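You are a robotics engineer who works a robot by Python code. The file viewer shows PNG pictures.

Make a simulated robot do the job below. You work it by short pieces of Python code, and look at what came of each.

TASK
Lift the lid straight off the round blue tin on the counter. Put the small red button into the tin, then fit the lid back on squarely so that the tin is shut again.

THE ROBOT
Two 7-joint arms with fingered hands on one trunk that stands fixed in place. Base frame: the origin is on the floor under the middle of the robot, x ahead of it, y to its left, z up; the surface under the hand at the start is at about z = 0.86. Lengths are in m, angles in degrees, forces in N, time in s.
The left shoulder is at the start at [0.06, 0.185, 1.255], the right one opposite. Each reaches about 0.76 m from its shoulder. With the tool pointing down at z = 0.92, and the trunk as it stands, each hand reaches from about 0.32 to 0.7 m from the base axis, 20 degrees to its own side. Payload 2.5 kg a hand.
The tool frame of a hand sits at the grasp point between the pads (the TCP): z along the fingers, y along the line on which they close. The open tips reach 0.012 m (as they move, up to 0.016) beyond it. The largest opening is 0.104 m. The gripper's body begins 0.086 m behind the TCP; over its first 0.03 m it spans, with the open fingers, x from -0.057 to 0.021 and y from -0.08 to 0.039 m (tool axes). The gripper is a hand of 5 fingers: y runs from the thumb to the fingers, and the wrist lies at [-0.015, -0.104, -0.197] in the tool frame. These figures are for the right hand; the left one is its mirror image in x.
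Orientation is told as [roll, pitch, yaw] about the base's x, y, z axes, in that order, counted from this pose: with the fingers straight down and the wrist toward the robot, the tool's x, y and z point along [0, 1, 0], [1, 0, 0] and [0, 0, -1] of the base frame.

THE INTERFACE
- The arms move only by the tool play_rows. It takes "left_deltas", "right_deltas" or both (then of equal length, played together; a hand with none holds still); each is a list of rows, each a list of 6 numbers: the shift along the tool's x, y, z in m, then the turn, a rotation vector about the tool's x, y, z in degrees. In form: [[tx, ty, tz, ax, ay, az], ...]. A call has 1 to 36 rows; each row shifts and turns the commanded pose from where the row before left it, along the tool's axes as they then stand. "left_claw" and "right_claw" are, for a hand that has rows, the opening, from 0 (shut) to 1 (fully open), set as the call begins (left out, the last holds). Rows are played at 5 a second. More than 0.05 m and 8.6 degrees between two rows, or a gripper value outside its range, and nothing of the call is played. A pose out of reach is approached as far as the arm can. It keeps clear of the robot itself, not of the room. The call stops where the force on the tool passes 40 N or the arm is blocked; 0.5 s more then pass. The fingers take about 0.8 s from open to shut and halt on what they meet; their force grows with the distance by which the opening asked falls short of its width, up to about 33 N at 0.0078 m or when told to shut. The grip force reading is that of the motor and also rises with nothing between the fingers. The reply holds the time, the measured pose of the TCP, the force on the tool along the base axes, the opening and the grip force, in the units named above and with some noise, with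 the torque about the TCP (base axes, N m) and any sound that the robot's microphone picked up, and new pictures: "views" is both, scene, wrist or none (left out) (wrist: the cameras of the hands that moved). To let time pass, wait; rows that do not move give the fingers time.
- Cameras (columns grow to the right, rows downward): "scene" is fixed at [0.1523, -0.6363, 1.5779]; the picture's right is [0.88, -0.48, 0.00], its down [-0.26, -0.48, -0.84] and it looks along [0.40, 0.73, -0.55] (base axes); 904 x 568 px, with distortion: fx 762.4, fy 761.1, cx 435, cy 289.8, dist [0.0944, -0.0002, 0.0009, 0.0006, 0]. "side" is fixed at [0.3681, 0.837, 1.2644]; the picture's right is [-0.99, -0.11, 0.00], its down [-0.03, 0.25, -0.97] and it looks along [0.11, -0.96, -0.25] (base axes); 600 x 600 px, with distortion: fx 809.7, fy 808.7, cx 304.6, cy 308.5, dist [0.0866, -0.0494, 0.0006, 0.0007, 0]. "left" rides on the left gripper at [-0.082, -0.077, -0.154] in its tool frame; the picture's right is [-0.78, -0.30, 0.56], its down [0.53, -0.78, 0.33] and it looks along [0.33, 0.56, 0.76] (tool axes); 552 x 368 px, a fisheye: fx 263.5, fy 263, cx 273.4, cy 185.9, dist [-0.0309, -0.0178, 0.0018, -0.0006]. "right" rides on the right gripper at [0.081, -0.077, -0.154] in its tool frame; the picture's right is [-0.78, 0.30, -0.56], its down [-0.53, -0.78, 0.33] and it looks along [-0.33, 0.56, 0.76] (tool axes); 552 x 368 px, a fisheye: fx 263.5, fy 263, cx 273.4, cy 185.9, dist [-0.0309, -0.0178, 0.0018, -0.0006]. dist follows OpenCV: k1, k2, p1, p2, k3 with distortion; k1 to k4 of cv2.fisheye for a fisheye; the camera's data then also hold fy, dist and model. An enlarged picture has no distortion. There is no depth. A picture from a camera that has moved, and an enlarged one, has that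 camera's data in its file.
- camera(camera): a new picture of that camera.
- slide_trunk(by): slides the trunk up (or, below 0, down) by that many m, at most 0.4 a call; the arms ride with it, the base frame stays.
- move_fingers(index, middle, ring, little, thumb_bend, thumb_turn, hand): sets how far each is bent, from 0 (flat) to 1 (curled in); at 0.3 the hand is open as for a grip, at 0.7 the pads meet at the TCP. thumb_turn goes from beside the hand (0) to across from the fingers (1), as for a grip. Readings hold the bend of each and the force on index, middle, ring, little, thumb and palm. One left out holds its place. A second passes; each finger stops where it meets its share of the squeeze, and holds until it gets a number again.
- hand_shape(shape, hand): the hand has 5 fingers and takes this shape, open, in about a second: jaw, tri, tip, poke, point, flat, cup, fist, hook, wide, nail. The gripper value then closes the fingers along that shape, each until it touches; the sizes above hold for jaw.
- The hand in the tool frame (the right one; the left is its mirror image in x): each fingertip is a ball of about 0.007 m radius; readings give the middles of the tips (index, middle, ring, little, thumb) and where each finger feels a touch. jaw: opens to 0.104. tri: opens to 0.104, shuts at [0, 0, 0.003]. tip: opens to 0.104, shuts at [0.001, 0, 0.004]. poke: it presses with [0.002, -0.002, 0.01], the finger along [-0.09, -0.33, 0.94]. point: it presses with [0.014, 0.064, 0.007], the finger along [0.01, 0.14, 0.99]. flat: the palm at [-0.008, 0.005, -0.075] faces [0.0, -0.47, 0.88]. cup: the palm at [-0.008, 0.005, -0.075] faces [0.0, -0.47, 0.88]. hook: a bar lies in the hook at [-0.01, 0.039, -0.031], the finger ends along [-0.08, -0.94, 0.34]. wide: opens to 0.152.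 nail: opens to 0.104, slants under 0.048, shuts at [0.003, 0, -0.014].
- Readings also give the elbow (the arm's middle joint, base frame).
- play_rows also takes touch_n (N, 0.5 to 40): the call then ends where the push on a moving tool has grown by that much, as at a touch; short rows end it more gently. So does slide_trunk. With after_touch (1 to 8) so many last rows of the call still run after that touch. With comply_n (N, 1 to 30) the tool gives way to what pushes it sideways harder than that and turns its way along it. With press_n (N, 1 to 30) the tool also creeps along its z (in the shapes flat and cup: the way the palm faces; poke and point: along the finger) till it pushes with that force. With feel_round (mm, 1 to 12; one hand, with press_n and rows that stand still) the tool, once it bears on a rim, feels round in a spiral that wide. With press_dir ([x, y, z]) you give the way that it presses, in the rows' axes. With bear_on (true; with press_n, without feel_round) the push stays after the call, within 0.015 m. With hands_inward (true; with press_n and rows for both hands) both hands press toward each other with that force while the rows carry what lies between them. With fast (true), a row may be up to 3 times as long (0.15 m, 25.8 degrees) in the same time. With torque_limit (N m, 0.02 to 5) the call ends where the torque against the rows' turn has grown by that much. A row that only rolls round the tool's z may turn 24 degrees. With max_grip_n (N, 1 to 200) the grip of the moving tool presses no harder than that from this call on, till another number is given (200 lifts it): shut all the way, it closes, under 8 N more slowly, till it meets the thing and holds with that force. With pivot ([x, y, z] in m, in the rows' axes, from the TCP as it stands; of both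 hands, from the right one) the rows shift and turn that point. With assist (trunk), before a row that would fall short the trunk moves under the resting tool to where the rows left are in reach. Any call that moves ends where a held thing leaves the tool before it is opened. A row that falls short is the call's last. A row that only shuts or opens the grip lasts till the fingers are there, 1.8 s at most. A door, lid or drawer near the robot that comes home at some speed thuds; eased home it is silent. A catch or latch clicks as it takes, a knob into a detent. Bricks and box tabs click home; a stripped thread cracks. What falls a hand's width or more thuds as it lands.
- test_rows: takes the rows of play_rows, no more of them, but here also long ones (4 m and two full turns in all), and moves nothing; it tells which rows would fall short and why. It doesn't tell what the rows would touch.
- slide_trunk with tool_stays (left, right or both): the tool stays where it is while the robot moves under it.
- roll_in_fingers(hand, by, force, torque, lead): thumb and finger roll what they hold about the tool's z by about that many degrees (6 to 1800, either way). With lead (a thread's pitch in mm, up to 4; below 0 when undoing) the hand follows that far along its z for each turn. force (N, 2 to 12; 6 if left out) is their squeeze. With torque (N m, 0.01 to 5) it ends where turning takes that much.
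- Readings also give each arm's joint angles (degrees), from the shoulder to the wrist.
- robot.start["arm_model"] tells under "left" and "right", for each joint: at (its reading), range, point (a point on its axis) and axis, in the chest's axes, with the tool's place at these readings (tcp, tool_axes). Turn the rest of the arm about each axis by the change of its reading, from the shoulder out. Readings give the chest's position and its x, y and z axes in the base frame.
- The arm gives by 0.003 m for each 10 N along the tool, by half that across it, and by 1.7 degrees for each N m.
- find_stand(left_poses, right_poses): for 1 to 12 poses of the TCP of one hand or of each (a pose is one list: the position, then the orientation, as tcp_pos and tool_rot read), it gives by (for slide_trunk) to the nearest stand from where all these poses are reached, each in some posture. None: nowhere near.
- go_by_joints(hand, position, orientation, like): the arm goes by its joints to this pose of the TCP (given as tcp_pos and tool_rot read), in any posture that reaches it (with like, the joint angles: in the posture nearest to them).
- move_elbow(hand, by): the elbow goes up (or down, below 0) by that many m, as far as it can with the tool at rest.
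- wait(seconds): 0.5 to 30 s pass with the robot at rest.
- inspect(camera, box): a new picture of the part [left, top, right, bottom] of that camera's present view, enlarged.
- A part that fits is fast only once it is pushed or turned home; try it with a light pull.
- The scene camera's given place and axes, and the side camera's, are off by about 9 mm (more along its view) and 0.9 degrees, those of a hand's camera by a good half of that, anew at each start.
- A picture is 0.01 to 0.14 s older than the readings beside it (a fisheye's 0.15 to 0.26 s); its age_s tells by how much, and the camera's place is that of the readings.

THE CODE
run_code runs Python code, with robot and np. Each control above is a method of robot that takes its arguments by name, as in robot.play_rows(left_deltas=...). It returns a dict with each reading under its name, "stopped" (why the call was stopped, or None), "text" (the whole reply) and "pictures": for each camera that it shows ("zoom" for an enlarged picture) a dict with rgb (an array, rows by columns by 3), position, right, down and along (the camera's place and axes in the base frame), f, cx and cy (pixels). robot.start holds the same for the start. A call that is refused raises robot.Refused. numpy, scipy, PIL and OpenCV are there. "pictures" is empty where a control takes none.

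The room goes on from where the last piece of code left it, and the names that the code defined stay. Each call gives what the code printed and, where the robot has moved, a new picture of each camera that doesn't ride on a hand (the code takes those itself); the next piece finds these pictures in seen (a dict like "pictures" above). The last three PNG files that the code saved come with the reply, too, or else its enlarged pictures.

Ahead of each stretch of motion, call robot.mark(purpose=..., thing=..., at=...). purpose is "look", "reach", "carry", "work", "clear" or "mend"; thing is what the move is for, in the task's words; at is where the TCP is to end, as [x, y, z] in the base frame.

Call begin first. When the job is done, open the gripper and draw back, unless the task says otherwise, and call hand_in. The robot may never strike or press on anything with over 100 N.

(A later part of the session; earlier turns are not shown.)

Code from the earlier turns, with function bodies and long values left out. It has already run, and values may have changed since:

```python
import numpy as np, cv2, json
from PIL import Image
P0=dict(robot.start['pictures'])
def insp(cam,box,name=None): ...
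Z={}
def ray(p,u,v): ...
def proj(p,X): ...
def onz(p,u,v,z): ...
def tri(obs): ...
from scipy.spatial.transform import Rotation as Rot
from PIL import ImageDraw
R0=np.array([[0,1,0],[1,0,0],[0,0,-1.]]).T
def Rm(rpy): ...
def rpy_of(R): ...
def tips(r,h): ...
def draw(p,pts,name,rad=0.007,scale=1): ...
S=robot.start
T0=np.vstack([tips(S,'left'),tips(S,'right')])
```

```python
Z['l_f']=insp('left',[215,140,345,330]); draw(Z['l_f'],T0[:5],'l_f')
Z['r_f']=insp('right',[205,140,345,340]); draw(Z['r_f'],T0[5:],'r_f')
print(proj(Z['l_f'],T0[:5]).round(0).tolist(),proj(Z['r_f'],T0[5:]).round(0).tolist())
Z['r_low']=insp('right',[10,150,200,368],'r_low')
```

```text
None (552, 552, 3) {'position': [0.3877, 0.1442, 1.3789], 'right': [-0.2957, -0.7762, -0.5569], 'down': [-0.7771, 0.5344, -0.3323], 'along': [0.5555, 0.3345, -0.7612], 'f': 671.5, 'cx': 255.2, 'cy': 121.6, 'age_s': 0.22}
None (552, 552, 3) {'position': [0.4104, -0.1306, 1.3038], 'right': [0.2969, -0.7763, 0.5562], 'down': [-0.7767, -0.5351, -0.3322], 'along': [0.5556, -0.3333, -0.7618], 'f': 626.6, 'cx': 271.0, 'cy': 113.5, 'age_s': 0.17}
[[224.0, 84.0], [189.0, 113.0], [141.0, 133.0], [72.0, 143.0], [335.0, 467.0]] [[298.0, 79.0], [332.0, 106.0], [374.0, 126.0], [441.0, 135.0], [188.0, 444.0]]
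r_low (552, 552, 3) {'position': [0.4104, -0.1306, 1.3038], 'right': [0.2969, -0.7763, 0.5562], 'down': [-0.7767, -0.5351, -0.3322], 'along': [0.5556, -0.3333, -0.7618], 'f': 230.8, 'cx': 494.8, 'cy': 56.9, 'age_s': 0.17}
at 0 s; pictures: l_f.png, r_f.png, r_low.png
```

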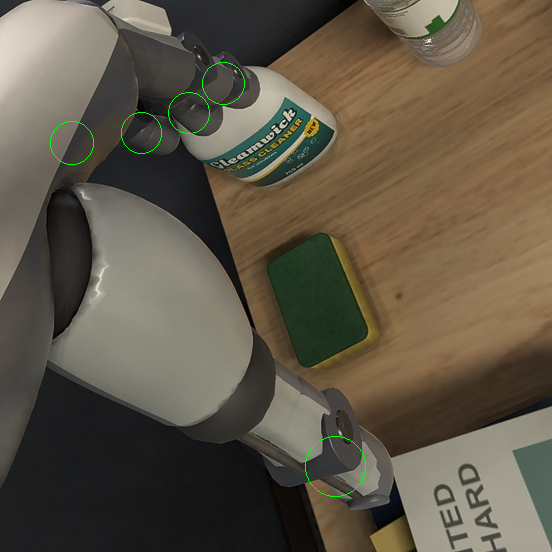

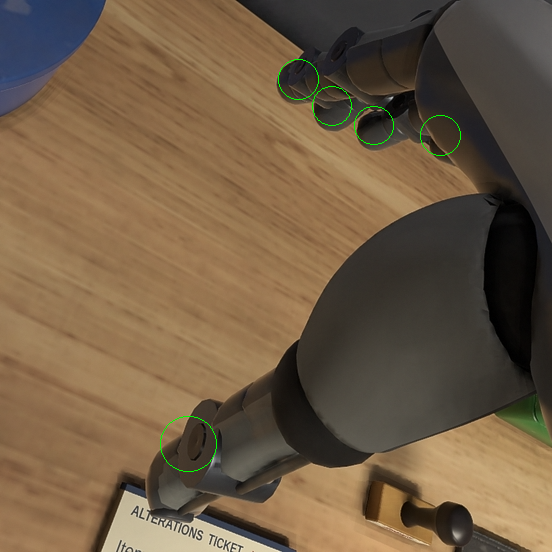

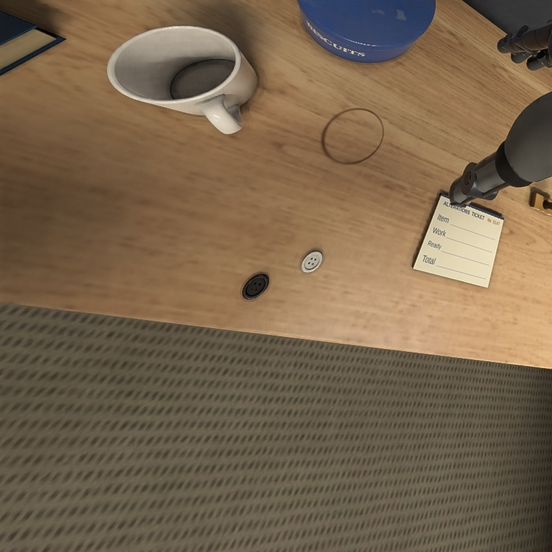

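```python
from scipy.optimize import least_squares
CAMS=['scene','side','left','right']
def camof(k):
    return {'sc':'scene','si':'side','l':'left','r':'right'}[k.split('_')[0]]
def corr(p,c):
    # c: 6 numbers in camera axes: shift (m), rotvec (rad)
    A=np.stack([p['right'],p['down'],p['along']],1).astype(float)
    U,_,Vt=np.linalg.svd(A);A=U@Vt
    q=dict(p); q['position']=np.array(p['position'])+A@c[:3]
    B=A@Rot.from_rotvec(c[3:]).as_matrix()
    q['right'],q['down'],q['along']=B[:,0],B[:,1],B[:,2]
    return q
OBS={
'knob':[('sc_knob',445.5,264),('si_knob',296,272),('l_tin',159,307.5),('r_tin',364.5,282)],
'red':[('sc_btn',448.5,281.5),('si_btn',294,297),('l_books',514,292),('l_btn',224,87)],
'white':[('si_btns',208,243),('r_btns',421.5,218)],
'black':[('si_btns',356,319),('r_btns',273,284.5)],
'pTL':[('sc_books',297,229),('si_books',422,448),('l_books',174,289)],
'pTR':[('sc_books',470,191),('si_books',152,418),('l_books',121,159)],
'pBR':[('sc_books',511,273),('si_books',187,315),('l_books',213,132)],
'pBL':[('sc_books',329,317),('si_books',431,339),('l_books',282,269)],
'P1':[('sc_books',373,239),('si_books',328,403),('l_books',181,231)],
'P2':[('sc_books',444,232),('si_books',230,382),('l_books',169,179)],
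'cTL':[('sc_books',233,152),('l_books',81,334)],
'cTR':[('sc_books',461,103),('si_books',49,553)],
'cBR':[('sc_books',562,300),('si_books',157,277),('l_books',243,98)],
'cBL':[('sc_books',306,362),('si_books',481,308),('l_books',347,290)],
'yBL':[('sc_books',293,419),('si_books',510,341),('l_books',380,301)],
'bBR':[('sc_books',607,376),('si_books',119,355),('l_books',249,75)],
'bBL':[('sc_books',286,480),('l_books',408,306)],
'scr1':[('sc_tin',486,287),('si_tin',373,161),('l_tin',231,287),('r_tin',421,357)],
'scr2':[('sc_tin',410,260),('si_tin',396,184),('l_tin',214,318),('r_tin',367,350)],
'ring':[('l_tin',459,434),('r_low',353,135)],
'knot':[('sc_books',686,190),('l_f',399,296)],
'pad':[('r_low',413,268),('si_books',373,24)],
}
KNOWN=[('sc_lh',228,479,T0[4],.002),('sc_lh',699,402,T0[0],.002),
('sc_rh',103,440,T0[9],.002),('sc_rh',628,222,T0[5],.002),('sc_rh',688,278,T0[6],.002),('sc_rh',757,311,T0[7],.002),('sc_rh',825,273,T0[8],.002),
('si_h',523,328,T0[4],.002),('si_h',45,243,T0[3],.002),('si_h',535,427,T0[9],.002),
('l_f',362,480,T0[4],.002),('l_f',237,85,T0[0],.002),('l_f',203,116,T0[1],.002),('l_f',157,135,T0[2],.002),
('r_f',177,485,T0[9],.002),('r_f',298,82,T0[5],.002),('r_f',333,110,T0[6],.002),('r_f',376,131,T0[7],.002)]
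SIG={'scr1':.0015,'scr2':.0015,'ring':.002,'pad':.002}
LEVEL=[(['red','white','black'],.0005),(['pTL','pTR','pBR','pBL','P1','P2','cTL','cTR','cBR','cBL'],.0005),(['ring','knot'],.001),(['bBR','bBL'],.0005)]
def rayres(q,u,v,X):
    o,d=ray(q,u,v); w=X-o; e=w-d*(w@d); return np.array([e@q['right'],e@q['down'],e@q['along']])
def BA(extra=None,verbose=True):
    names=list(OBS)
    X0=np.array([tri([(Z[k],u,v) for k,u,v in OBS[n]])[0] for n in names])
    def f(x,det=False):
        C={c:x[6*i:6*i+6] for i,c in enumerate(CAMS)}
        X=dict(zip(names,x[24:].reshape(-1,3)))
        Q={}
        def q(k):
            if k not in Q: Q[k]=corr(Z[k],C[camof(k)])
            return Q[k]
        r=[];info=[]
        for c in CAMS:
            s=1 if c in('scene','side') else .55
            r+=list(C[c][:3]/(np.array([.006,.006,.009])*s))+list(C[c][3:]/np.radians(.7*s))
        for n in names:
            for k,u,v in OBS[n]:
                e=rayres(q(k),u,v,X[n]); r+=list(e/SIG.get(n,.0006)); info.append((n,k,np.round(e[:2]*1000,1)))
        for k,u,v,Xk,s in KNOWN:
            e=rayres(q(k),u,v,Xk); r+=list(e/s); info.append(('tip',k,np.round(e[:2]*1000,1)))
        for g,s in LEVEL:
            z=np.array([X[n][2] for n in g]); r+=list((z-z.mean())/s)
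        r.append((X['red'][2]-X['knot'][2]-.002)/.001)
        if extra: r+=extra(X,C)
        return (C,X,info) if det else np.array(r)
    x0=np.r_[np.zeros(24),X0.ravel()]
    s=least_squares(f,x0,loss='soft_l1',x_scale=.001)
    C,X,info=f(s.x,True)
    cov=np.linalg.inv(s.jac.T@s.jac); sd=np.sqrt(np.diag(cov))[24:].reshape(-1,3)
    if verbose:
        for c in CAMS: print(c,C[c][:3]*1000,np.degrees(C[c][3:]))
        for n,d in zip(names,sd): print(n,X[n],(d*1000).round(1))
        print([i for i in info if np.abs(i[2]).max()>1.0])
    return C,X
C,X=BA()
```

```text
scene [-8.9344 -2.6367  6.0882] [ 0.1438 -0.1933 -0.6057]
side [-0.2375  0.254  -3.44  ] [-0.2009  0.0052 -0.4406]
left [-5.2418 -0.5661 -4.2388] [0.1865 0.1673 0.2423]
right [ 0.5967 -1.4841 10.4015] [ 0.0719  0.0041 -0.058 ]
knob [ 0.6508 -0.0496  0.9607] [1.3 1.2 1.4]
red [0.2695 0.0946 0.8629] [1.4 1.4 1.9]
white [ 0.3114 -0.1898  0.8628] [1.5 1.8 2. ]
black [ 0.2815 -0.15    0.8628] [1.6 1.8 2. ]
pTL [0.3286 0.2715 0.9343] [1.3 1.6 1.7]
pTR [0.4124 0.2644 0.9341] [1.3 1.6 1.6]
pBR [0.4061 0.1933 0.9342] [1.2 1.4 1.6]
pBL [0.3223 0.2006 0.9343] [1.2 1.5 1.6]
P1 [0.3577 0.248  0.9343] [1.3 1.5 1.6]
P2 [0.3893 0.2382 0.9341] [1.2 1.5 1.6]
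cTL [0.3197 0.3503 0.9342] [1.5 2.  1.7]
cTR [0.4348 0.3408 0.9341] [1.4 1.8 1.7]
cBR [0.419  0.1632 0.934 ] [1.2 1.4 1.6]
cBL [0.304  0.1742 0.9342] [1.2 1.4 1.6]
yBL [0.2919 0.1622 0.9158] [1.3 1.4 1.8]
bBR [0.4339 0.1506 0.8939] [1.2 1.4 1.7]
bBL [0.2823 0.1505 0.8939] [1.4 1.5 1.8]
scr1 [ 0.6338 -0.1028  0.9483] [1.6 1.5 1.8]
scr2 [ 0.6163 -0.0749  0.9481] [1.5 1.5 1.8]
ring [ 0.4573 -0.1482  0.8615] [2.  2.2 2.6]
knot [0.5454 0.3116 0.8613] [1.8 2.1 2.2]
pad [ 0.3299 -0.3195  0.8689] [2.2 3.6 3.4]
[('tip', 'sc_lh', array([ 0.7, -1.1])), ('tip', 'si_h', array([ 1.4, -0.1])), ('tip', 'l_f', array([-1.5, -3.2])), ('tip', 'l_f', array([0.2, 1.1])), ('tip', 'r_f', array([ 0.4, -1.7]))]
at 0 s; pictures: none, as the robot has not moved
```

```python
def cq(k): return corr(Z[k],C[camof(k)])
def circ(c,r,n=120):
    a=np.linspace(0,2*np.pi,n); return np.array(c)+np.stack([r*np.cos(a),r*np.sin(a),0*a],1)
def over(q,curves,name=None,scale=1):
    im=Image.fromarray(q['rgb'])
    if scale!=1: im=im.resize((im.width*scale,im.height*scale),Image.LANCZOS)
    d=ImageDraw.Draw(im)
    for cu in curves:
        for u,v in proj(q,cu):
            u=(u+.5)*scale-.5; v=(v+.5)*scale-.5
            d.ellipse([u-.7,v-.7,u+.7,v+.7],fill=(0,255,0))
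    if name: im.save(name+'.png')
    return im
def fitcirc(obs,x0,fixz=None):
    def f(x):
        z=x[2] if fixz is None else fixz
        r=[]
        for q,pts in obs:
            for u,v in pts:
                P=onz(q,u,v,z); r.append(np.hypot(*(P[:2]-x[:2]))-x[3])
        r.append((x[2]-x0[2])*1e-3)
        return np.array(r)
    s=least_squares(f,x0,x_scale=.001); return s.x,np.round(s.fun*1000,1)
# lid skirt lower edge
print('skirt',fitcirc([(cq('si_tin'),[(38,277),(100,319),(200,337),(300,337),(400,323),(500,290),(547,248)]),(cq('sc_tin'),[(230,322),(300,369),(400,394),(470,399),(550,390),(620,360),(665,315)])],[.651,-.05,.93,.095]))
print('base',fitcirc([(cq('si_tin'),[(60,455),(120,494),(200,511),(280,514),(400,498),(500,459),(540,420)]),(cq('sc_tin'),[(215,398),(280,472),(360,506),(450,517),(530,506),(600,465),(640,415)])],[.651,-.05,.862,.095]))
print('top far',fitcirc([(cq('si_tin'),[(60,193),(120,163),(200,142),(330,131),(450,143),(520,171)]),(cq('sc_tin'),[(310,74),(400,60),(470,66),(660,173)]),(cq('r_tin'),[(200,197),(290,169),(380,187),(470,246)]),(cq('l_tin'),[(70,291),(130,248),(200,232),(280,250)])],[.651,-.05,.945,.095]))
for k,a,b in(('si_knob',(206,275),(387,270)),('sc_knob',(368,258),(522,270))):
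    print('knob d',np.linalg.norm(onz(cq(k),*a,.9607)-onz(cq(k),*b,.9607)))
print('stem base',tri([(cq('si_knob'),300,366),(cq('sc_knob'),433,330)]))
q=cq('sc_btn');print('btn',fitcirc([(q,[(372,295),(400,245),(462,223),(505,238),(526,275),(500,322),(435,344),(390,329)])],[.27,.095,.863,.01],fixz=.863))
print('mug',fitcirc([(cq('si_books'),[(25,85),(60,60),(120,52),(180,61),(211,86)]),(cq('r_low'),[(107,66),(135,36),(180,26),(225,36),(241,60),(215,96),(170,106),(125,95)])],[.45,.03,.95,.04]))
print('front edge',onz(cq('sc_btn'),135,100,.861),onz(cq('si_btn'),430,290,.861),onz(cq('r_btns'),276,405,.861))
print('back edge',onz(cq('sc_tin'),800,305,.861),onz(cq('si_tin'),260,70,.861))
print('bottle',tri([(corr(P0['side'],C['side']),2,322),(corr(P0['left'],C['left']),305,102),(corr(P0['scene'],C['scene']),528,215)]))
K0=X['knob']
cur=[circ([K0[0],K0[1],z],r) for z,r in((.9607,.0105),(.946,.094),(.930,.095),(.861,.093))]
over(cq('si_tin'),cur,'a');over(cq('sc_tin'),cur,'b')
```

```text
skirt (array([ 0.6481, -0.0486,  0.9327,  0.1022]), array([-0.3,  1. ,  1.1,  0.3, -1.4, -3. , -4.4,  4.9,  4.2, -0.1, -1. ,
       -0.7, -0.6, -0. ,  0. ]))
base (array([ 0.6496, -0.0484,  0.8619,  0.0975]), array([ 0.7,  0.4,  0. , -0.1, -0.5, -0.8, -0.9, -0.6,  2.2,  1.3,  0. ,
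       -0.2, -1.9,  0.3, -0. ]))
top far (array([ 0.6509, -0.0491,  0.9465,  0.0981]), array([-1. , -0.9,  0.6,  0.9, -0.2, -1.5,  0.7,  0. , -0.6,  0.1,  1.2,
        0.1, -0.9,  3.3, -1.1, -0.4, -0.8,  0.7,  0. ]))
knob d 0.021206370620555488
knob d 0.020287428876835902
stem base (array([ 0.6505, -0.0494,  0.9491]), [array([0.1, 0. , 0.1]), array([-0.1, -0. , -0.1])])
btn (array([0.2693, 0.0943, 0.863 , 0.011 ]), array([-0.5,  0.1,  0.6, -0.4, -0.4,  0.2,  0.5, -0.2,  0. ]))
mug (array([0.447 , 0.0241, 0.9538, 0.0403]), array([ 0.5, -0.5,  0.6, -0.2, -1.6,  0.3,  0.6,  0. , -0.4, -1.1,  1.5,
        0.7, -0.5,  0. ]))
front edge [0.2401 0.1527 0.861 ] [0.2464 0.0861 0.861 ] [ 0.2475 -0.1772  0.861 ]
back edge [ 0.8193 -0.1061  0.861 ] [ 0.8199 -0.525   0.861 ]
bottle (array([0.7249, 0.1674, 1.0702]), [array([4.6, 1.4, 3.6]), array([-1. , -2.5, -1.3]), array([-3.6,  1.2, -2.3])])
at 0 s; pictures: a.png, b.png
```

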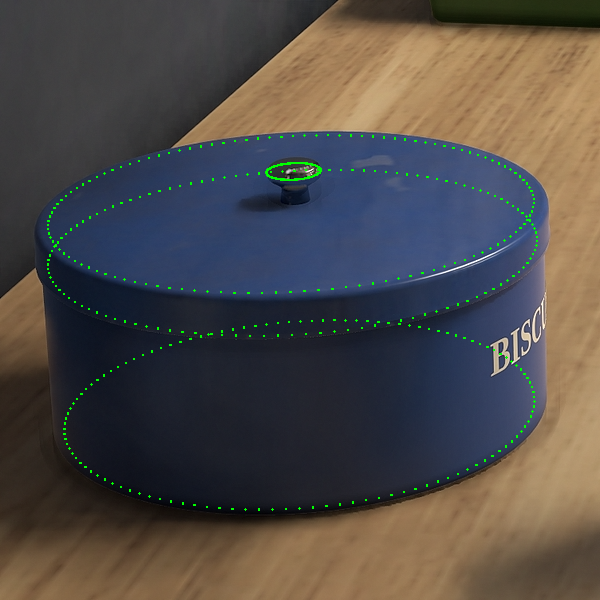

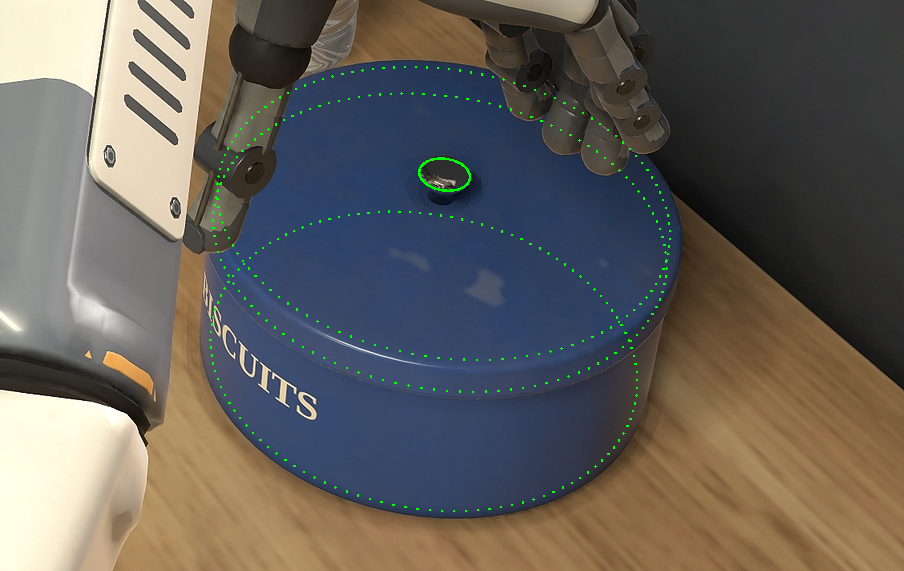

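```python
for yaw in (0,10,20,30):
    print('R knob',yaw,robot.find_stand(right_poses=[[.651,-.05,.962,0,0,yaw],[.651,-.05,1.03,0,0,yaw],[.58,-.33,1.03,0,0,yaw]])['text'])
for yaw in (0,-20,-35,-50,-65,-80):
    print('L btn',yaw,robot.find_stand(left_poses=[[.2695,.0946,.865,0,0,yaw]])['text'])
for yaw in (0,-20,-35,-50):
    print('L tin',yaw,robot.find_stand(left_poses=[[.635,-.045,.875,0,0,yaw]])['text'])
    print('L both',yaw,robot.find_stand(left_poses=[[.2695,.0946,.865,0,0,-50],[.635,-.045,.875,0,0,yaw]])['text'])
```

```text
R knob 0 by: None
R knob 10 by: None
R knob 20 by: None
R knob 30 by: None
L btn 0 by: 0.0
L btn -20 by: 0.0
L btn -35 by: 0.0
L btn -50 by: 0.0
L btn -65 by: 0.0
L btn -80 by: 0.0
L tin 0 by: None
L both 0 by: None
L tin -20 by: None
L both -20 by: None
L tin -35 by: None
L both -35 by: None
L tin -50 by: None
L both -50 by: None
at 0 s; pictures: scene, side
```

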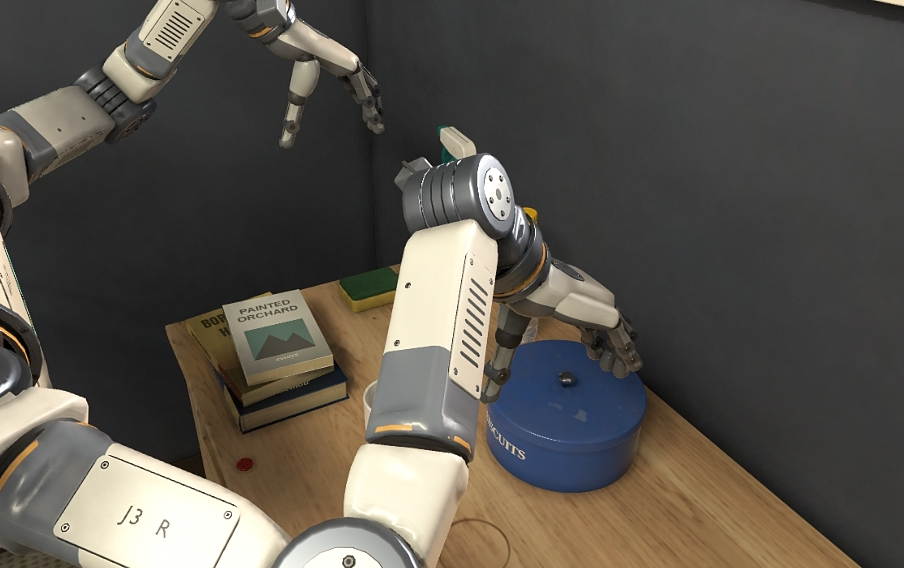

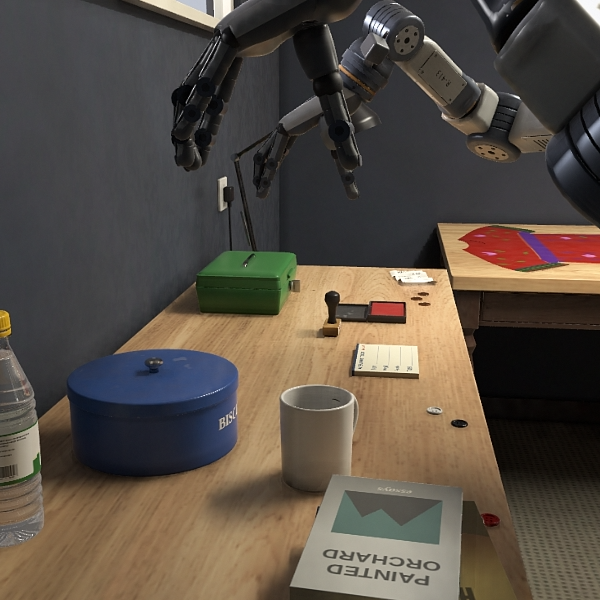

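```python
AM=robot.start['arm_model']
def fk(h,q,chest=(0,0,1.2547)):
    m=AM[h]; R=np.eye(3); t=np.zeros(3); pts=[]
    for i in range(7):
        a=np.array(m['axis'][i]); a=a/np.linalg.norm(a); p=np.array(m['point'][i])
        pts.append(R@p+t+chest)
        Ri=Rot.from_rotvec(a*np.radians(q[i]-m['at'][i])).as_matrix()
        t=R@(p-Ri@p)+t; R=R@Ri
    return R@np.array(m['tcp'])+t+chest, R@np.array(m['tool_axes']).T, np.array(pts)
def ik(h,pos,R,q0,chest=(0,0,1.2547),w=1e-4):
    rg=np.array(AM[h]['range'])
    def f(q):
        p,Rq,_=fk(h,q,chest)
        return np.r_[(p-pos)*1000,np.degrees(Rot.from_matrix(Rq@R.T).as_rotvec())*3,(q-q0)*w*100]
    s=least_squares(f,np.clip(q0,rg[:,0]+1,rg[:,1]-1),bounds=(rg[:,0],rg[:,1]))
    return s.x,np.linalg.norm(s.fun[:3]),np.linalg.norm(s.fun[3:6])/3
def delta(p0,Ra,p1,Rb):
    return list(Ra.T@(np.array(p1)-p0))+list(np.degrees(Rot.from_matrix(Ra.T@Rb).as_rotvec()))
def trows(h,p0,rpy0,poses):
    rows=[];p=np.array(p0,float);R=Rm(rpy0)
    for P in poses:
        rows.append([float(a) for a in delta(p,R,P[:3],Rm(P[3:]))]);p=np.array(P[:3],float);R=Rm(P[3:])
    return rows
for yaw in(0,15,30):
    for dz in(0,-.05,-.1):
        q,e,a=ik('right',np.array([.651,-.05,.962]),Rm([0,0,yaw]),np.array(AM['right']['at']),(0,0,1.2547+dz)); print(yaw,dz,q.round(0),round(e,1),round(a,1))
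for yaw in(0,15,30):
    r=robot.test_rows(right_deltas=trows('right',S['right_tcp_pos'],S['right_tool_rot'],[[.651,-.05,1.03,0,0,yaw],[.651,-.05,.962,0,0,yaw]]))
    print(yaw,r['text'])
for x in (.60,.62,.63,.64,.65):
    print(x,robot.find_stand(right_poses=[[x,-.05,.962,0,0,15]])['text'])
```

```text
0 0 [  72.    5.  -69.   41. -139.   58. -140.] 0.0 0.0
0 -0.05 [  76.    7.  -68.   46. -137.   65. -140.] 0.0 0.0
0 -0.1 [  81.    8.  -66.   48. -134.   70. -142.] 0.0 0.0
15 0 [  71.    7.  -65.   40. -129.   53. -163.] 0.0 0.0
15 -0.05 [  75.    9.  -64.   45. -128.   60. -161.] 0.0 0.0
15 -0.1 [  80.   10.  -63.   47. -126.   66. -162.] 0.0 0.0
30 0 [  84.   12. -104.   44.  -90.   36. -172.] 6.2 3.7
30 -0.05 [  89.   14. -100.   48.  -90.   43. -172.] 5.1 3.2
30 -0.1 [  93.   15.  -97.   49.  -90.   49. -172.] 5.1 3.2
0 every row is in reach
right fingertips at the last pose, as now bent (base frame): [[0.71, -0.044, 0.96], [0.711, -0.061, 0.959], [0.711, -0.078, 0.963], [0.709, -0.093, 0.982], [0.593, -0.05, 0.961]]
15 every row is in reach
right fingertips at the last pose, as now bent (base frame): [[0.706, -0.029, 0.96], [0.712, -0.045, 0.959], [0.716, -0.062, 0.963], [0.718, -0.077, 0.982], [0.595, -0.065, 0.961]]
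30 right hand would fall short: row 1, 2 (row 1: joint 7 at its end (1 is at the shoulder); short by 0.026 m and 3.0 degrees; another posture of the arm reaches the last pose; with assist the robot looks for a place from which the rows are in reach)
right fingertips at the last pose, as now bent (base frame): [[0.699, -0.016, 0.96], [0.708, -0.03, 0.959], [0.717, -0.045, 0.963], [0.723, -0.059, 0.982], [0.601, -0.079, 0.961]]
0.6 by: -0.1
0.62 by: -0.1
0.63 by: -0.1
0.64 by: -0.1
0.65 by: -0.1
at 0 s; pictures: scene, side
```

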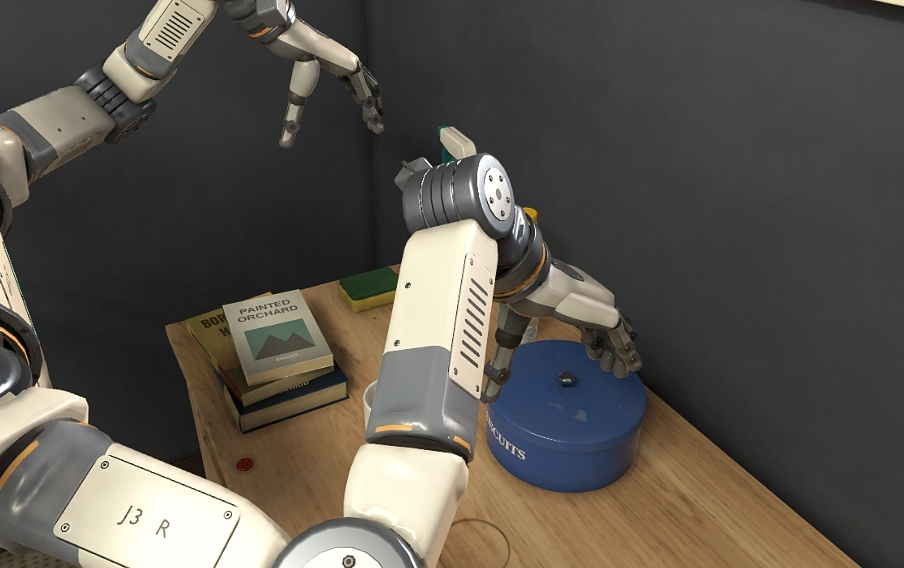

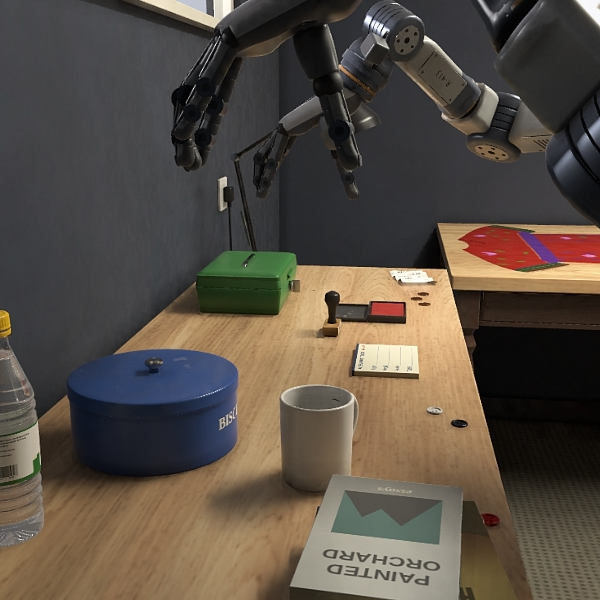

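```python
for yaw in(0,-20,-35,-50):
    r=robot.test_rows(left_deltas=trows('left',S['left_tcp_pos'],S['left_tool_rot'],[[.2695,.0946,1.0,0,0,yaw],[.2695,.0946,.865,0,0,yaw]]))
    print('btn',yaw,r['text'].split('\n')[0])
    for dz in(0,-.1):
        q,e,a=ik('left',np.array([.2695,.0946,.865]),Rm([0,0,yaw]),np.array(AM['left']['at']),(0,0,1.2547+dz)); print('   ',dz,q.round(0),round(e,1),round(a,1),fk('left',q,(0,0,1.2547+dz))[2][3])
for yaw in(0,-20,-35):
  for pitch in (0,-10):
    for P in([.64,-.04,.875],[.62,-.035,.875]):
        Rr=Rot.from_euler('z',yaw,degrees=True).as_matrix()@Rm([0,pitch,0]); e3=list(rpy_of(Rr))
        r=robot.test_rows(left_deltas=trows('left',S['left_tcp_pos'],S['left_tool_rot'],[[P[0],P[1],1.0]+e3,P+e3]))
        print('tin',yaw,pitch,P,r['text'].split('\n')[0])
        for dz in(0,-.1):
            q,e,a=ik('left',np.array(P),Rr,np.array(AM['left']['at']),(0,0,1.2547+dz)); print('   ',dz,q.round(0),round(e,1),round(a,1))
```

```text
btn 0 left hand would fall short: row 1, 2 (row 1: joint 4 at its end (1 is at the shoulder); short by 0.15 m and 0.0 degrees; another posture of the arm reaches the last pose; with assist the robot looks for a place from which the rows are in reach)
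    0 [ 24.  47. -85. 137. -10. -89.  87.] 0.0 0.0 [0.1417 0.3691 1.0739]
    -0.1 [  50.   35.  -86.  144.   22. -115.   93.] 24.2 7.7 [0.2397 0.3243 1.0079]
btn -20 left hand would fall short: row 1, 2 (row 1: joint 4 at its end (1 is at the shoulder); short by 0.144 m and 9.0 degrees; another posture of the arm reaches the last pose; with assist the robot looks for a place from which the rows are in reach)
    0 [ 21.  56. -80. 138.  -4. -69.  68.] 0.0 0.0 [0.1248 0.3973 1.0998]
    -0.1 [ 66.  54. -95. 144.  35. -78.  74.] 28.7 8.6 [0.2198 0.3912 1.0824]
btn -35 left hand would fall short: row 1, 2 (row 1: joint 4 at its end (1 is at the shoulder); short by 0.136 m and 14.0 degrees; another posture of the arm reaches the last pose; with assist the robot looks for a place from which the rows are in reach)
    0 [ 21.  61. -76. 136.   6. -55.  52.] 0.0 0.0 [0.119  0.4109 1.1177]
    -0.1 [ 68.  65. -97. 144.  40. -57.  53.] 21.3 7.0 [0.1792 0.4224 1.1029]
btn -50 left hand would fall short: row 1, 2 (row 1: joint 4 at its end (1 is at the shoulder); short by 0.116 m and 17.0 degrees; another posture of the arm reaches the last pose; with assist the robot looks for a place from which the rows are in reach)
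    0 [ 25.  64. -75. 133.  21. -44.  31.] 0.0 0.0 [0.1225 0.4183 1.1325]
    -0.1 [ 60.  71. -89. 144.  48. -49.  31.] 10.9 3.8 [0.1544 0.4331 1.1016]
tin 0 0 [0.64, -0.04, 0.875] left hand would fall short: row 2 (row 2: the arm is stretched; short by 0.067 m and 0.0 degrees; the last pose is in reach with the trunk moved by -0.1 m; with assist the robot looks for a place from which the rows are in reach)
    0 [ 66. -18. -69.   9.  32. -38.  44.] 11.2 3.1
    -0.1 [ 75. -12. -68.  25.  37. -58.  43.] 0.0 0.0
tin 0 0 [0.62, -0.035, 0.875] every row is in reach
    0 [ 66. -18. -71.  11.  34. -42.  44.] 0.2 0.1
    -0.1 [ 71.  -4. -68.  44.  33. -66.  50.] 0.0 0.0
tin 0 -10 [0.64, -0.04, 0.875] every row is in reach
    0 [ 63. -16. -77.  15.  21. -37.  60.] 0.1 0.0
    -0.1 [ 69.  -3. -71.  48.  23. -60.  58.] 0.0 0.0
tin 0 -10 [0.62, -0.035, 0.875] every row is in reach
    0 [ 59.  -5. -74.  40.  13. -48.  65.] 0.0 0.0
    -0.1 [ 66.   2. -71.  59.  21. -65.  61.] 0.0 0.0
tin -20 0 [0.64, -0.04, 0.875] left hand would fall short: row 2 (row 2: the arm is stretched; short by 0.058 m and 0.0 degrees; the last pose is in reach with the trunk moved by -0.1 m; with assist the robot looks for a place from which the rows are in reach)
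    0 [ 66. -15. -60.   9.  46. -33.   7.] 10.1 2.8
    -0.1 [ 74.  -7. -62.  28.  47. -53.  15.] 0.0 0.0
tin -20 0 [0.62, -0.035, 0.875] every row is in reach
    0 [ 64. -10. -64.  19.  45. -39.  13.] 0.0 0.0
    -0.1 [ 70.   0. -64.  46.  44. -58.  24.] 0.0 0.0
tin -20 -10 [0.64, -0.04, 0.875] every row is in reach
    0 [ 61.  -7. -67.  26.  37. -29.  22.] 0.0 0.0
    -0.1 [ 66.   3. -65.  51.  36. -49.  30.] 0.0 0.0
tin -20 -10 [0.62, -0.035, 0.875] every row is in reach
    0 [ 56.   1. -67.  44.  28. -36.  33.] 0.0 0.0
    -0.1 [ 64.   8. -65.  62.  33. -53.  34.] 0.0 0.0
tin -35 0 [0.64, -0.04, 0.875] left hand would fall short: row 2 (row 2: the arm is stretched; short by 0.093 m and 0.0 degrees; the last pose is in reach with the trunk moved by -0.1 m; with assist the robot looks for a place from which the rows are in reach)
    0 [ 66. -13. -51.   9.  56. -34. -23.] 14.0 4.0
    -0.1 [ 77. -13. -51.  10.  59. -49. -19.] 0.3 0.1
tin -35 0 [0.62, -0.035, 0.875] left hand would fall short: row 2 (row 2: the arm is stretched; short by 0.017 m and 0.0 degrees; the last pose is in reach with the trunk moved by -0.05 m; with assist the robot looks for a place from which the rows are in reach)
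    0 [ 66. -13. -52.   9.  58. -37. -23.] 3.0 0.9
    -0.1 [ 70.  -0. -59.  40.  55. -56.  -2.] 0.0 0.0
tin -35 -10 [0.64, -0.04, 0.875] left hand would fall short: row 2 (row 2: the arm is stretched; short by 0.009 m and 0.0 degrees; the last pose is in reach with the trunk moved by -0.05 m; with assist the robot looks for a place from which the rows are in reach)
    0 [ 64. -11. -46.   9.  64. -27. -35.] 2.2 0.6
    -0.1 [ 66.   3. -59.  45.  54. -45.  -1.] 0.0 0.0
tin -35 -10 [0.62, -0.035, 0.875] every row is in reach
    0 [ 57.   1. -61.  36.  55. -32.  -8.] 0.0 0.0
    -0.1 [ 64.   9. -61.  57.  50. -47.   6.] 0.0 0.0
at 0 s; pictures: scene, side
```

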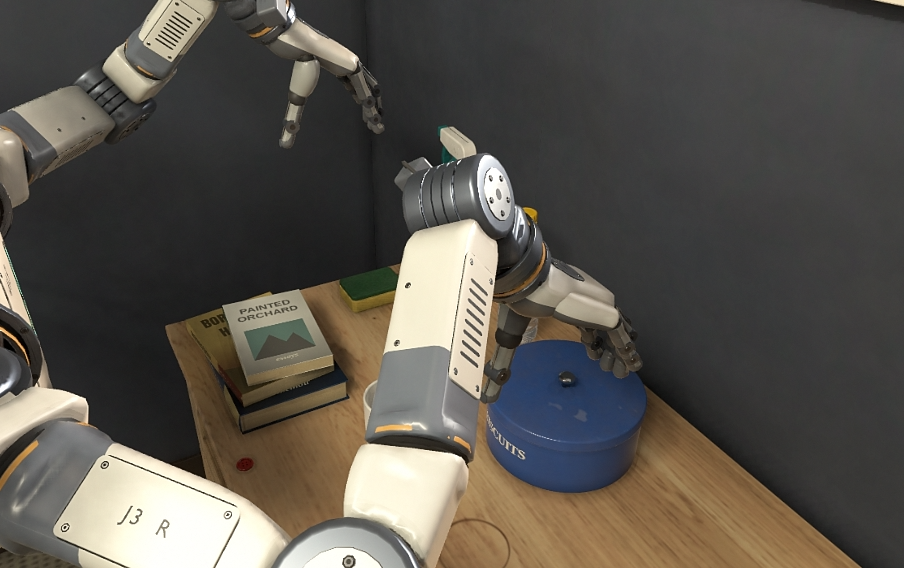

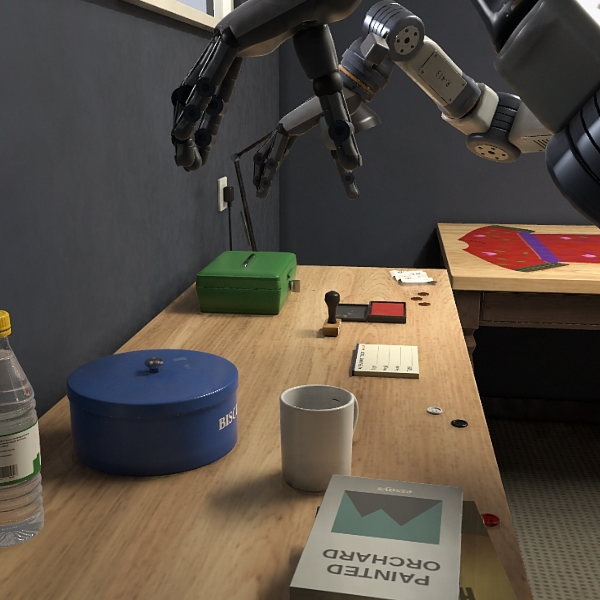

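```python
from scipy.interpolate import CubicSpline, PchipInterpolator
from scipy.spatial.transform import Slerp
ST=dict(robot.start)
def upd(r):
    for k,v in r.items():
        if k not in('text','pictures'): ST[k]=v
    return r
def pose(h): return np.array(ST[h+'_tcp_pos'],float),Rm(ST[h+'_tool_rot'])
def path(p0,Ra,wps,vmax=.04,amax=6.,n=None):
    """wps: list of (pos, R). Smooth eased path; returns rows and the poses."""
    P=np.array([p0]+[w[0] for w in wps],float); Rs=Rot.from_matrix([Ra]+[w[1] for w in wps])
    seg=np.maximum(np.linalg.norm(np.diff(P,axis=0),axis=1)/vmax,[np.degrees((Rs[i].inv()*Rs[i+1]).magnitude())/amax for i in range(len(wps))])
    s=np.r_[0,np.cumsum(np.maximum(seg,1e-3))]
    cp=PchipInterpolator(s,P) if len(P)>2 else (lambda t:P[0]+np.outer(t/s[-1],P[1]-P[0]))
    sl=Slerp(s,Rs)
    N=n or max(2,int(np.ceil(s[-1]*1.15+1.5)))
    while True:
        k=np.arange(N)+.5; w=np.minimum(1,np.minimum(k,N-k)/2.0); t=np.clip(np.r_[0,np.cumsum(w)]/w.sum()*s[-1],0,s[-1])
        Q=cp(t); RR=sl(t).as_matrix()
        rows=[[float(a) for a in delta(Q[i],RR[i],Q[i+1],RR[i+1])] for i in range(N)]
        A=np.array(rows)
        if np.linalg.norm(A[:,:3],axis=1).max()<.049 and np.linalg.norm(A[:,3:],axis=1).max()<8.4: return rows,Q,RR
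        N+=1
def show(r,h):
    print('stopped:',r.get('stopped'),'clock',r.get('clock'))
    for k,v in r.items():
        if k.startswith(h+'_') or k.startswith('chest pos') or 'sound' in k or 'touch' in k: print('  ',k,v)
KN=np.array([0.6507,-0.0495,0.9607])
Rg=Rm([0,0,0])
hover=np.array([KN[0],KN[1]+0.0025,0.992])
p,R=pose('right')
rows,Q,RR=path(p,R,[(np.array([.61,-.085,1.055]),Rg),(hover,Rg)])
print(len(rows),robot.test_rows(right_deltas=rows)['text'])
robot.mark(purpose='reach',thing='knob of the lid of the round blue tin',at=[float(KN[0]),float(KN[1]+.0025),0.964])
r=upd(robot.hand_shape(shape='tri',hand='right'))
print(r['right_fingertips'])
r=upd(robot.play_rows(right_deltas=rows,right_claw=0.4)); print(r['text'])
pr=robot.camera(camera='right')['pictures']['right']
Z['r_h1']=insp('right',[200,140,350,290]); 
draw(cq('r_h1'),np.vstack([tips(ST,'right'),KN]),'r_h1')
```

```text
10 every row is in reach
right fingertips at the last pose, as now bent (base frame): [[0.71, -0.041, 0.99], [0.711, -0.058, 0.989], [0.711, -0.075, 0.993], [0.709, -0.09, 1.012], [0.593, -0.047, 0.991]]
[[0.0089, 0.0585, 0.0031], [-0.0087, 0.0592, 0.004], [-0.0254, -0.0072, -0.05], [-0.0371, -0.0099, -0.0561], [0.0003, -0.0597, 0.0027]]
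clock: 3.3
left_tcp_pos: [0.4656, 0.2253, 1.2234]
left_tool_rot: [0.0, 0.0, 0.0]
left_ft_force: [0.0, 0.0, 0.0]
left_ft_torque: [0.0, 0.05, -0.02]
left_grip_width: 0.1036
left_grasp_force: 0.0
left_shape: jaw
left_bend: [0.3, 0.3, 0.3, 0.3, 0.3, 0.97]
left_finger forces: [0.0, 0.0, 0.0, 0.1, 0.1, 0.1]
left_fingertips: [[-0.0061, 0.0574, 0.0022], [0.011, 0.0579, 0.0044], [0.0289, 0.0595, 0.0002], [0.0432, 0.0571, -0.0188], [0.0004, -0.0587, 0.0021]]
left_joint angles: [81.7, 51.3, -40.7, 106.9, 66.8, -107.0, 40.1]
left_elbow: [0.2371, 0.3867, 1.2455]
right_tcp_pos: [0.6512, -0.0469, 0.9935]
right_tool_rot: [0.0, 0.1, 0.1]
right_ft_force: [-0.2, 0.1, 0.2]
right_ft_torque: [0.02, 0.01, 0.01]
right_grip_width: 0.042
right_grasp_force: 0.0
right_shape: tri
right_bend: [0.54, 0.54, 0.95, 0.96, 0.55, 1.0]
right_finger forces: [0.1, 0.1, 0.0, 0.1, 0.0, 0.0]
right_fingertips: [[0.0089, 0.0279, 0.0045], [-0.0092, 0.028, 0.0046], [-0.025, -0.0069, -0.0553], [-0.0362, -0.0087, -0.0622], [-0.0005, -0.0298, 0.0031]]
right_joint angles: [74.7, 6.0, -68.7, 43.8, -137.2, 62.2, -140.3]
right_elbow: [0.3244, -0.1948, 1.1914]
right joints allow a turn about the tool's z of: [30.0, -20.0]
trunk travel left (down, up): [-0.65, 0.29]
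chest position: [-0.0004, 0.0004, 1.2547]
chest axes: [[1.0, 0.0, 0.0], [0.0, 1.0, 0.0], [0.0, 0.0, 1.0]]
None (552, 552, 3) {'position': [0.5743, 0.0346, 1.1478], 'right': [0.2979, -0.775, 0.5573], 'down': [-0.7763, -0.5364, -0.3311], 'along': [0.5555, -0.334, -0.7614], 'f': 882.5, 'cx': 269.3, 'cy': 164.0, 'age_s': 0.186}
at 3 s; pictures: scene, side, r_h1.png
```

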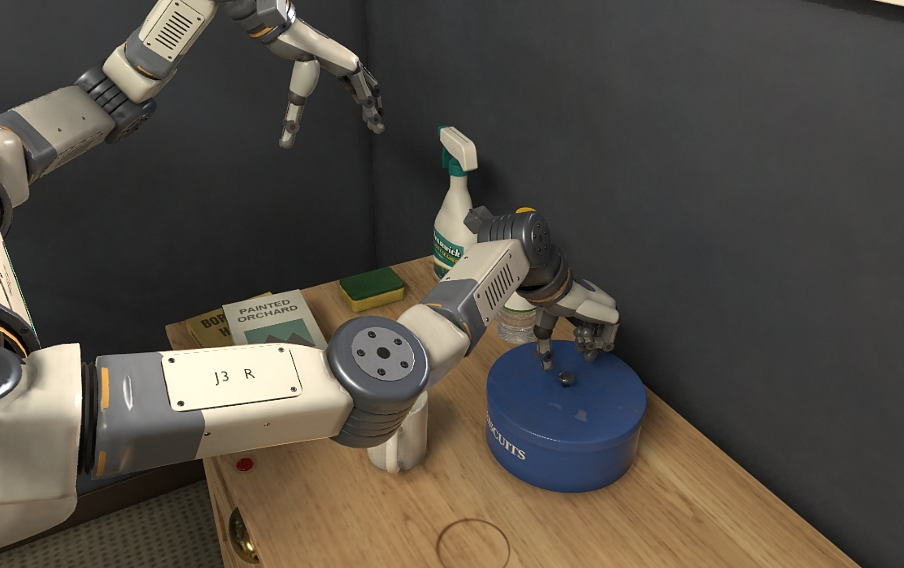

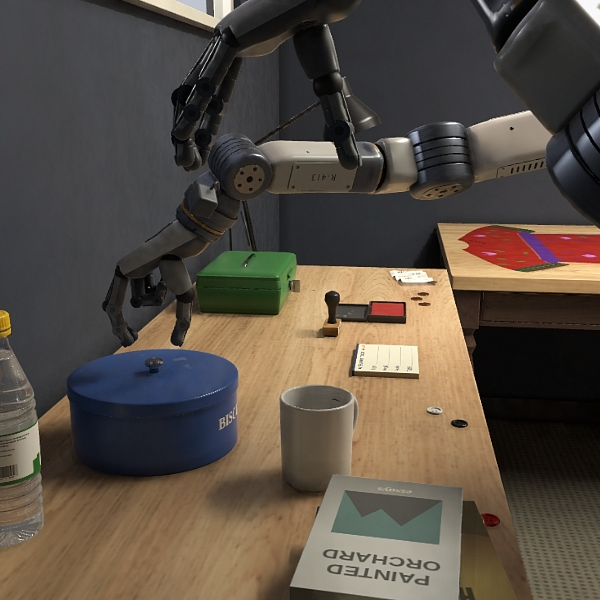

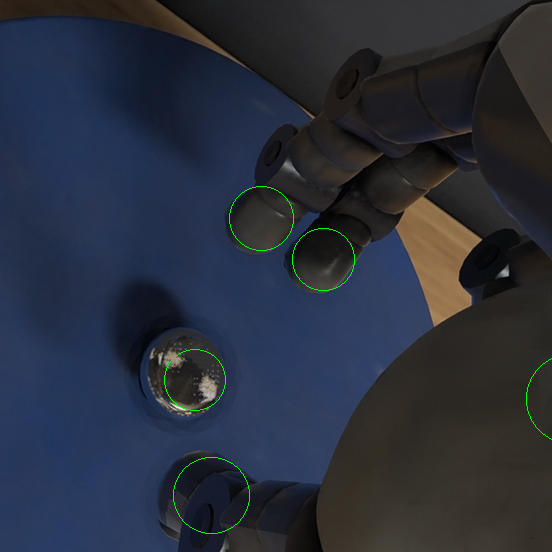

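```python
T1=tips(ST,'right')
Z['sc_h1']=insp('scene',[515,325,625,395]); draw(cq('sc_h1'),np.vstack([T1[[0,1,4]],KN]),'sc_h1')
Z['si_h1']=insp('side',[105,290,205,390]); draw(cq('si_h1'),np.vstack([T1[[0,1,4]],KN]),'si_h1')
Z['l_h1']=insp('left',[400,60,470,130]); draw(cq('l_h1'),np.vstack([T1[[0,1,4]],KN]),'l_h1')
for k in('sc_h1','si_h1','l_h1','r_h1'): print(k,proj(cq(k),np.vstack([T1[[0,1,4]],KN])).round(0).tolist())
```

```text
None (571, 904, 3) {'position': [0.1523, -0.6363, 1.5779], 'right': [0.8767, -0.4811, 0.0], 'down': [-0.2633, -0.4798, -0.837], 'along': [0.4027, 0.7337, -0.5473], 'f': 6211.2, 'cx': -642.1, 'cy': -285.4, 'age_s': 0.094}
None (600, 600, 3) {'position': [0.3681, 0.837, 1.2644], 'right': [-0.9934, -0.1148, 0.0], 'down': [-0.0284, 0.2453, -0.969], 'along': [0.1113, -0.9626, -0.2469], 'f': 4861.3, 'cx': 1194.8, 'cy': 111.0, 'age_s': 0.122}
None (552, 552, 3) {'position': [0.3877, 0.144, 1.3789], 'right': [-0.2957, -0.776, -0.5572], 'down': [-0.777, 0.5346, -0.3323], 'along': [0.5557, 0.3347, -0.761], 'f': 963.5, 'cx': -517.2, 'cy': 733.4, 'age_s': 0.203}
sc_h1 [[549.0, 191.0], [622.0, 255.0], [281.0, 326.0], [427.0, 429.0]]
si_h1 [[126.0, 307.0], [155.0, 282.0], [427.0, 298.0], [290.0, 433.0]]
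l_h1 [[141.0, 272.0], [185.0, 241.0], [269.0, 328.0], [217.0, 333.0]]
r_h1 [[261.0, 218.0], [324.0, 260.0], [211.0, 496.0], [195.0, 380.0]]
at 3 s; pictures: sc_h1.png, si_h1.png, l_h1.png
```

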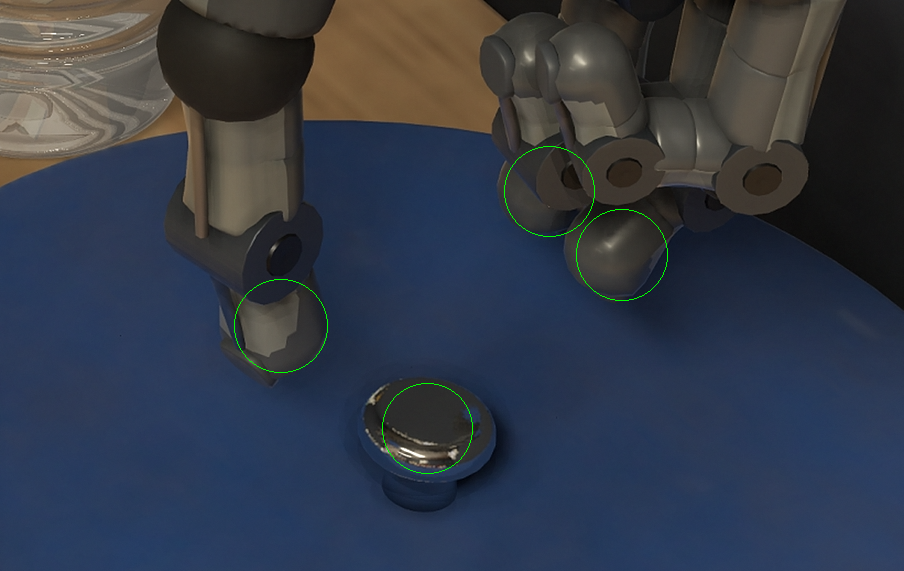

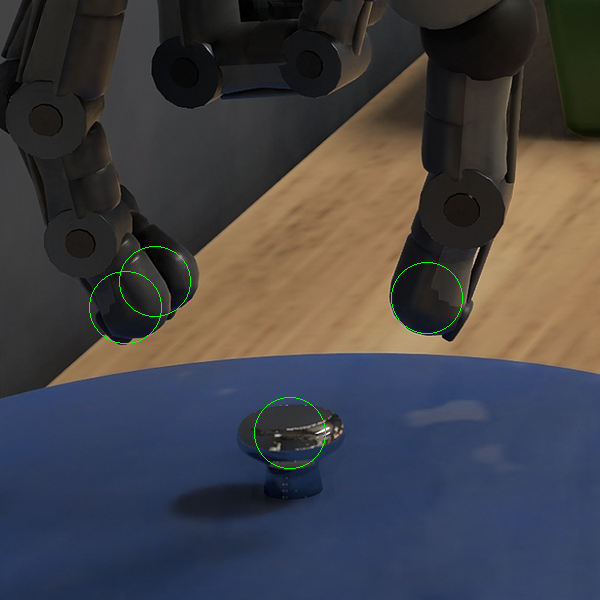

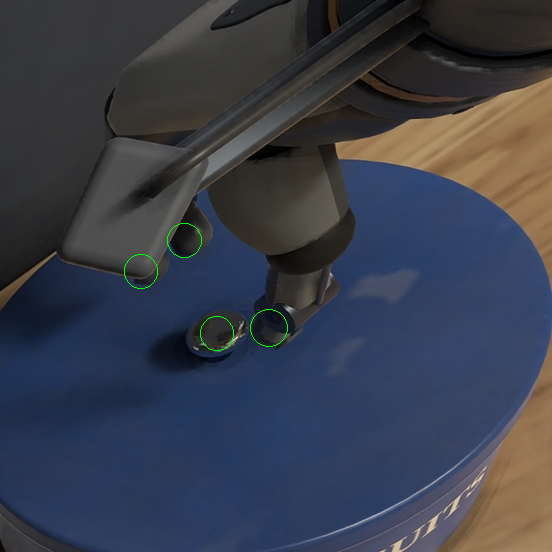

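```python
OBS['knob']+= [('r_h1',184,372)]
KNOWN+=[('sc_h1',543,192,T1[0],.001),('sc_h1',615,252,T1[1],.001),('sc_h1',280,324,T1[4],.001),('si_h1',128,305,T1[0],.001),('si_h1',160,280,T1[1],.001),('si_h1',427,299,T1[4],.001),
('r_h1',259,220,T1[0],.001),('r_h1',320,260,T1[1],.001),('r_h1',197,494,T1[4],.002)]
C,X=BA(verbose=False); print(X['knob'],X['red'],{c:(C[c][:3]*1000,np.degrees(C[c][3:])) for c in CAMS})
KN=X['knob'].copy()
assert np.linalg.norm(KN-[.6507,-.0495,.9607])<.003
G=np.array([KN[0],KN[1],KN[2]+.002])
p,R=pose('right')
rows,_,_=path(p,R,[(G,Rg)],n=5)
r=upd(robot.play_rows(right_deltas=rows,touch_n=4)); show(r,'right'); print(G)
Z['si_g']=insp('side',[105,310,205,410],'si_g')
Z['r_g']=insp('right',[200,140,350,290],'r_g')
```

```text
[ 0.6516 -0.0489  0.9599] [0.2694 0.0949 0.8617] {'scene': (array([-9.2409, -2.6936,  4.7042]), array([ 0.1349, -0.1701, -0.66  ])), 'side': (array([-0.3283,  1.1515, -5.6292]), array([-0.1747, -0.0073, -0.4223])), 'left': (array([-5.4416, -0.7314, -4.0292]), array([0.1258, 0.1211, 0.221 ])), 'right': (array([ 1.7911, -0.6567, 10.0465]), array([ 0.2754, -0.0887, -0.1516]))}
stopped: None clock 5.1
   right_tcp_pos [0.6508, -0.0493, 0.9624]
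   right_tool_rot [0.0, 0.0, 0.1]
   right_ft_force [0.8, -1.5, 0.8]
   right_ft_torque [0.0, 0.0, 0.0]
   right_grip_width 0.042
   right_grasp_force 0.1
   right_shape tri
   right_bend [0.54, 0.54, 0.95, 0.96, 0.55, 1.0]
   right_finger forces [0.0, 0.0, 0.0, 0.1, 0.2, 0.0]
   right_fingertips [[0.0089, 0.0279, 0.0045], [-0.0092, 0.028, 0.0046], [-0.025, -0.0069, -0.0553], [-0.0362, -0.0087, -0.0622], [-0.0005, -0.0298, 0.0031]]
   right_joint angles [71.9, 5.1, -70.1, 40.8, -138.2, 57.6, -139.9]
   right_elbow [0.3191, -0.1899, 1.1766]
   chest position [-0.0004, 0.0004, 1.2547]
[ 0.6516 -0.0489  0.9619]
si_g (600, 600, 3) {'position': [0.3681, 0.837, 1.2644], 'right': [-0.9934, -0.1148, 0.0], 'down': [-0.0284, 0.2453, -0.969], 'along': [0.1113, -0.9626, -0.2469], 'f': 4865.3, 'cx': 1195.5, 'cy': -8.9, 'age_s': 0.108}
r_g (552, 552, 3) {'position': [0.5728, 0.0312, 1.1152], 'right': [0.2984, -0.7753, 0.5565], 'down': [-0.7767, -0.5362, -0.3304], 'along': [0.5546, -0.3337, -0.7623], 'f': 882.5, 'cx': 269.3, 'cy': 164.0, 'age_s': 0.172}
at 5 s; pictures: scene, side, si_g.png, r_g.png
```

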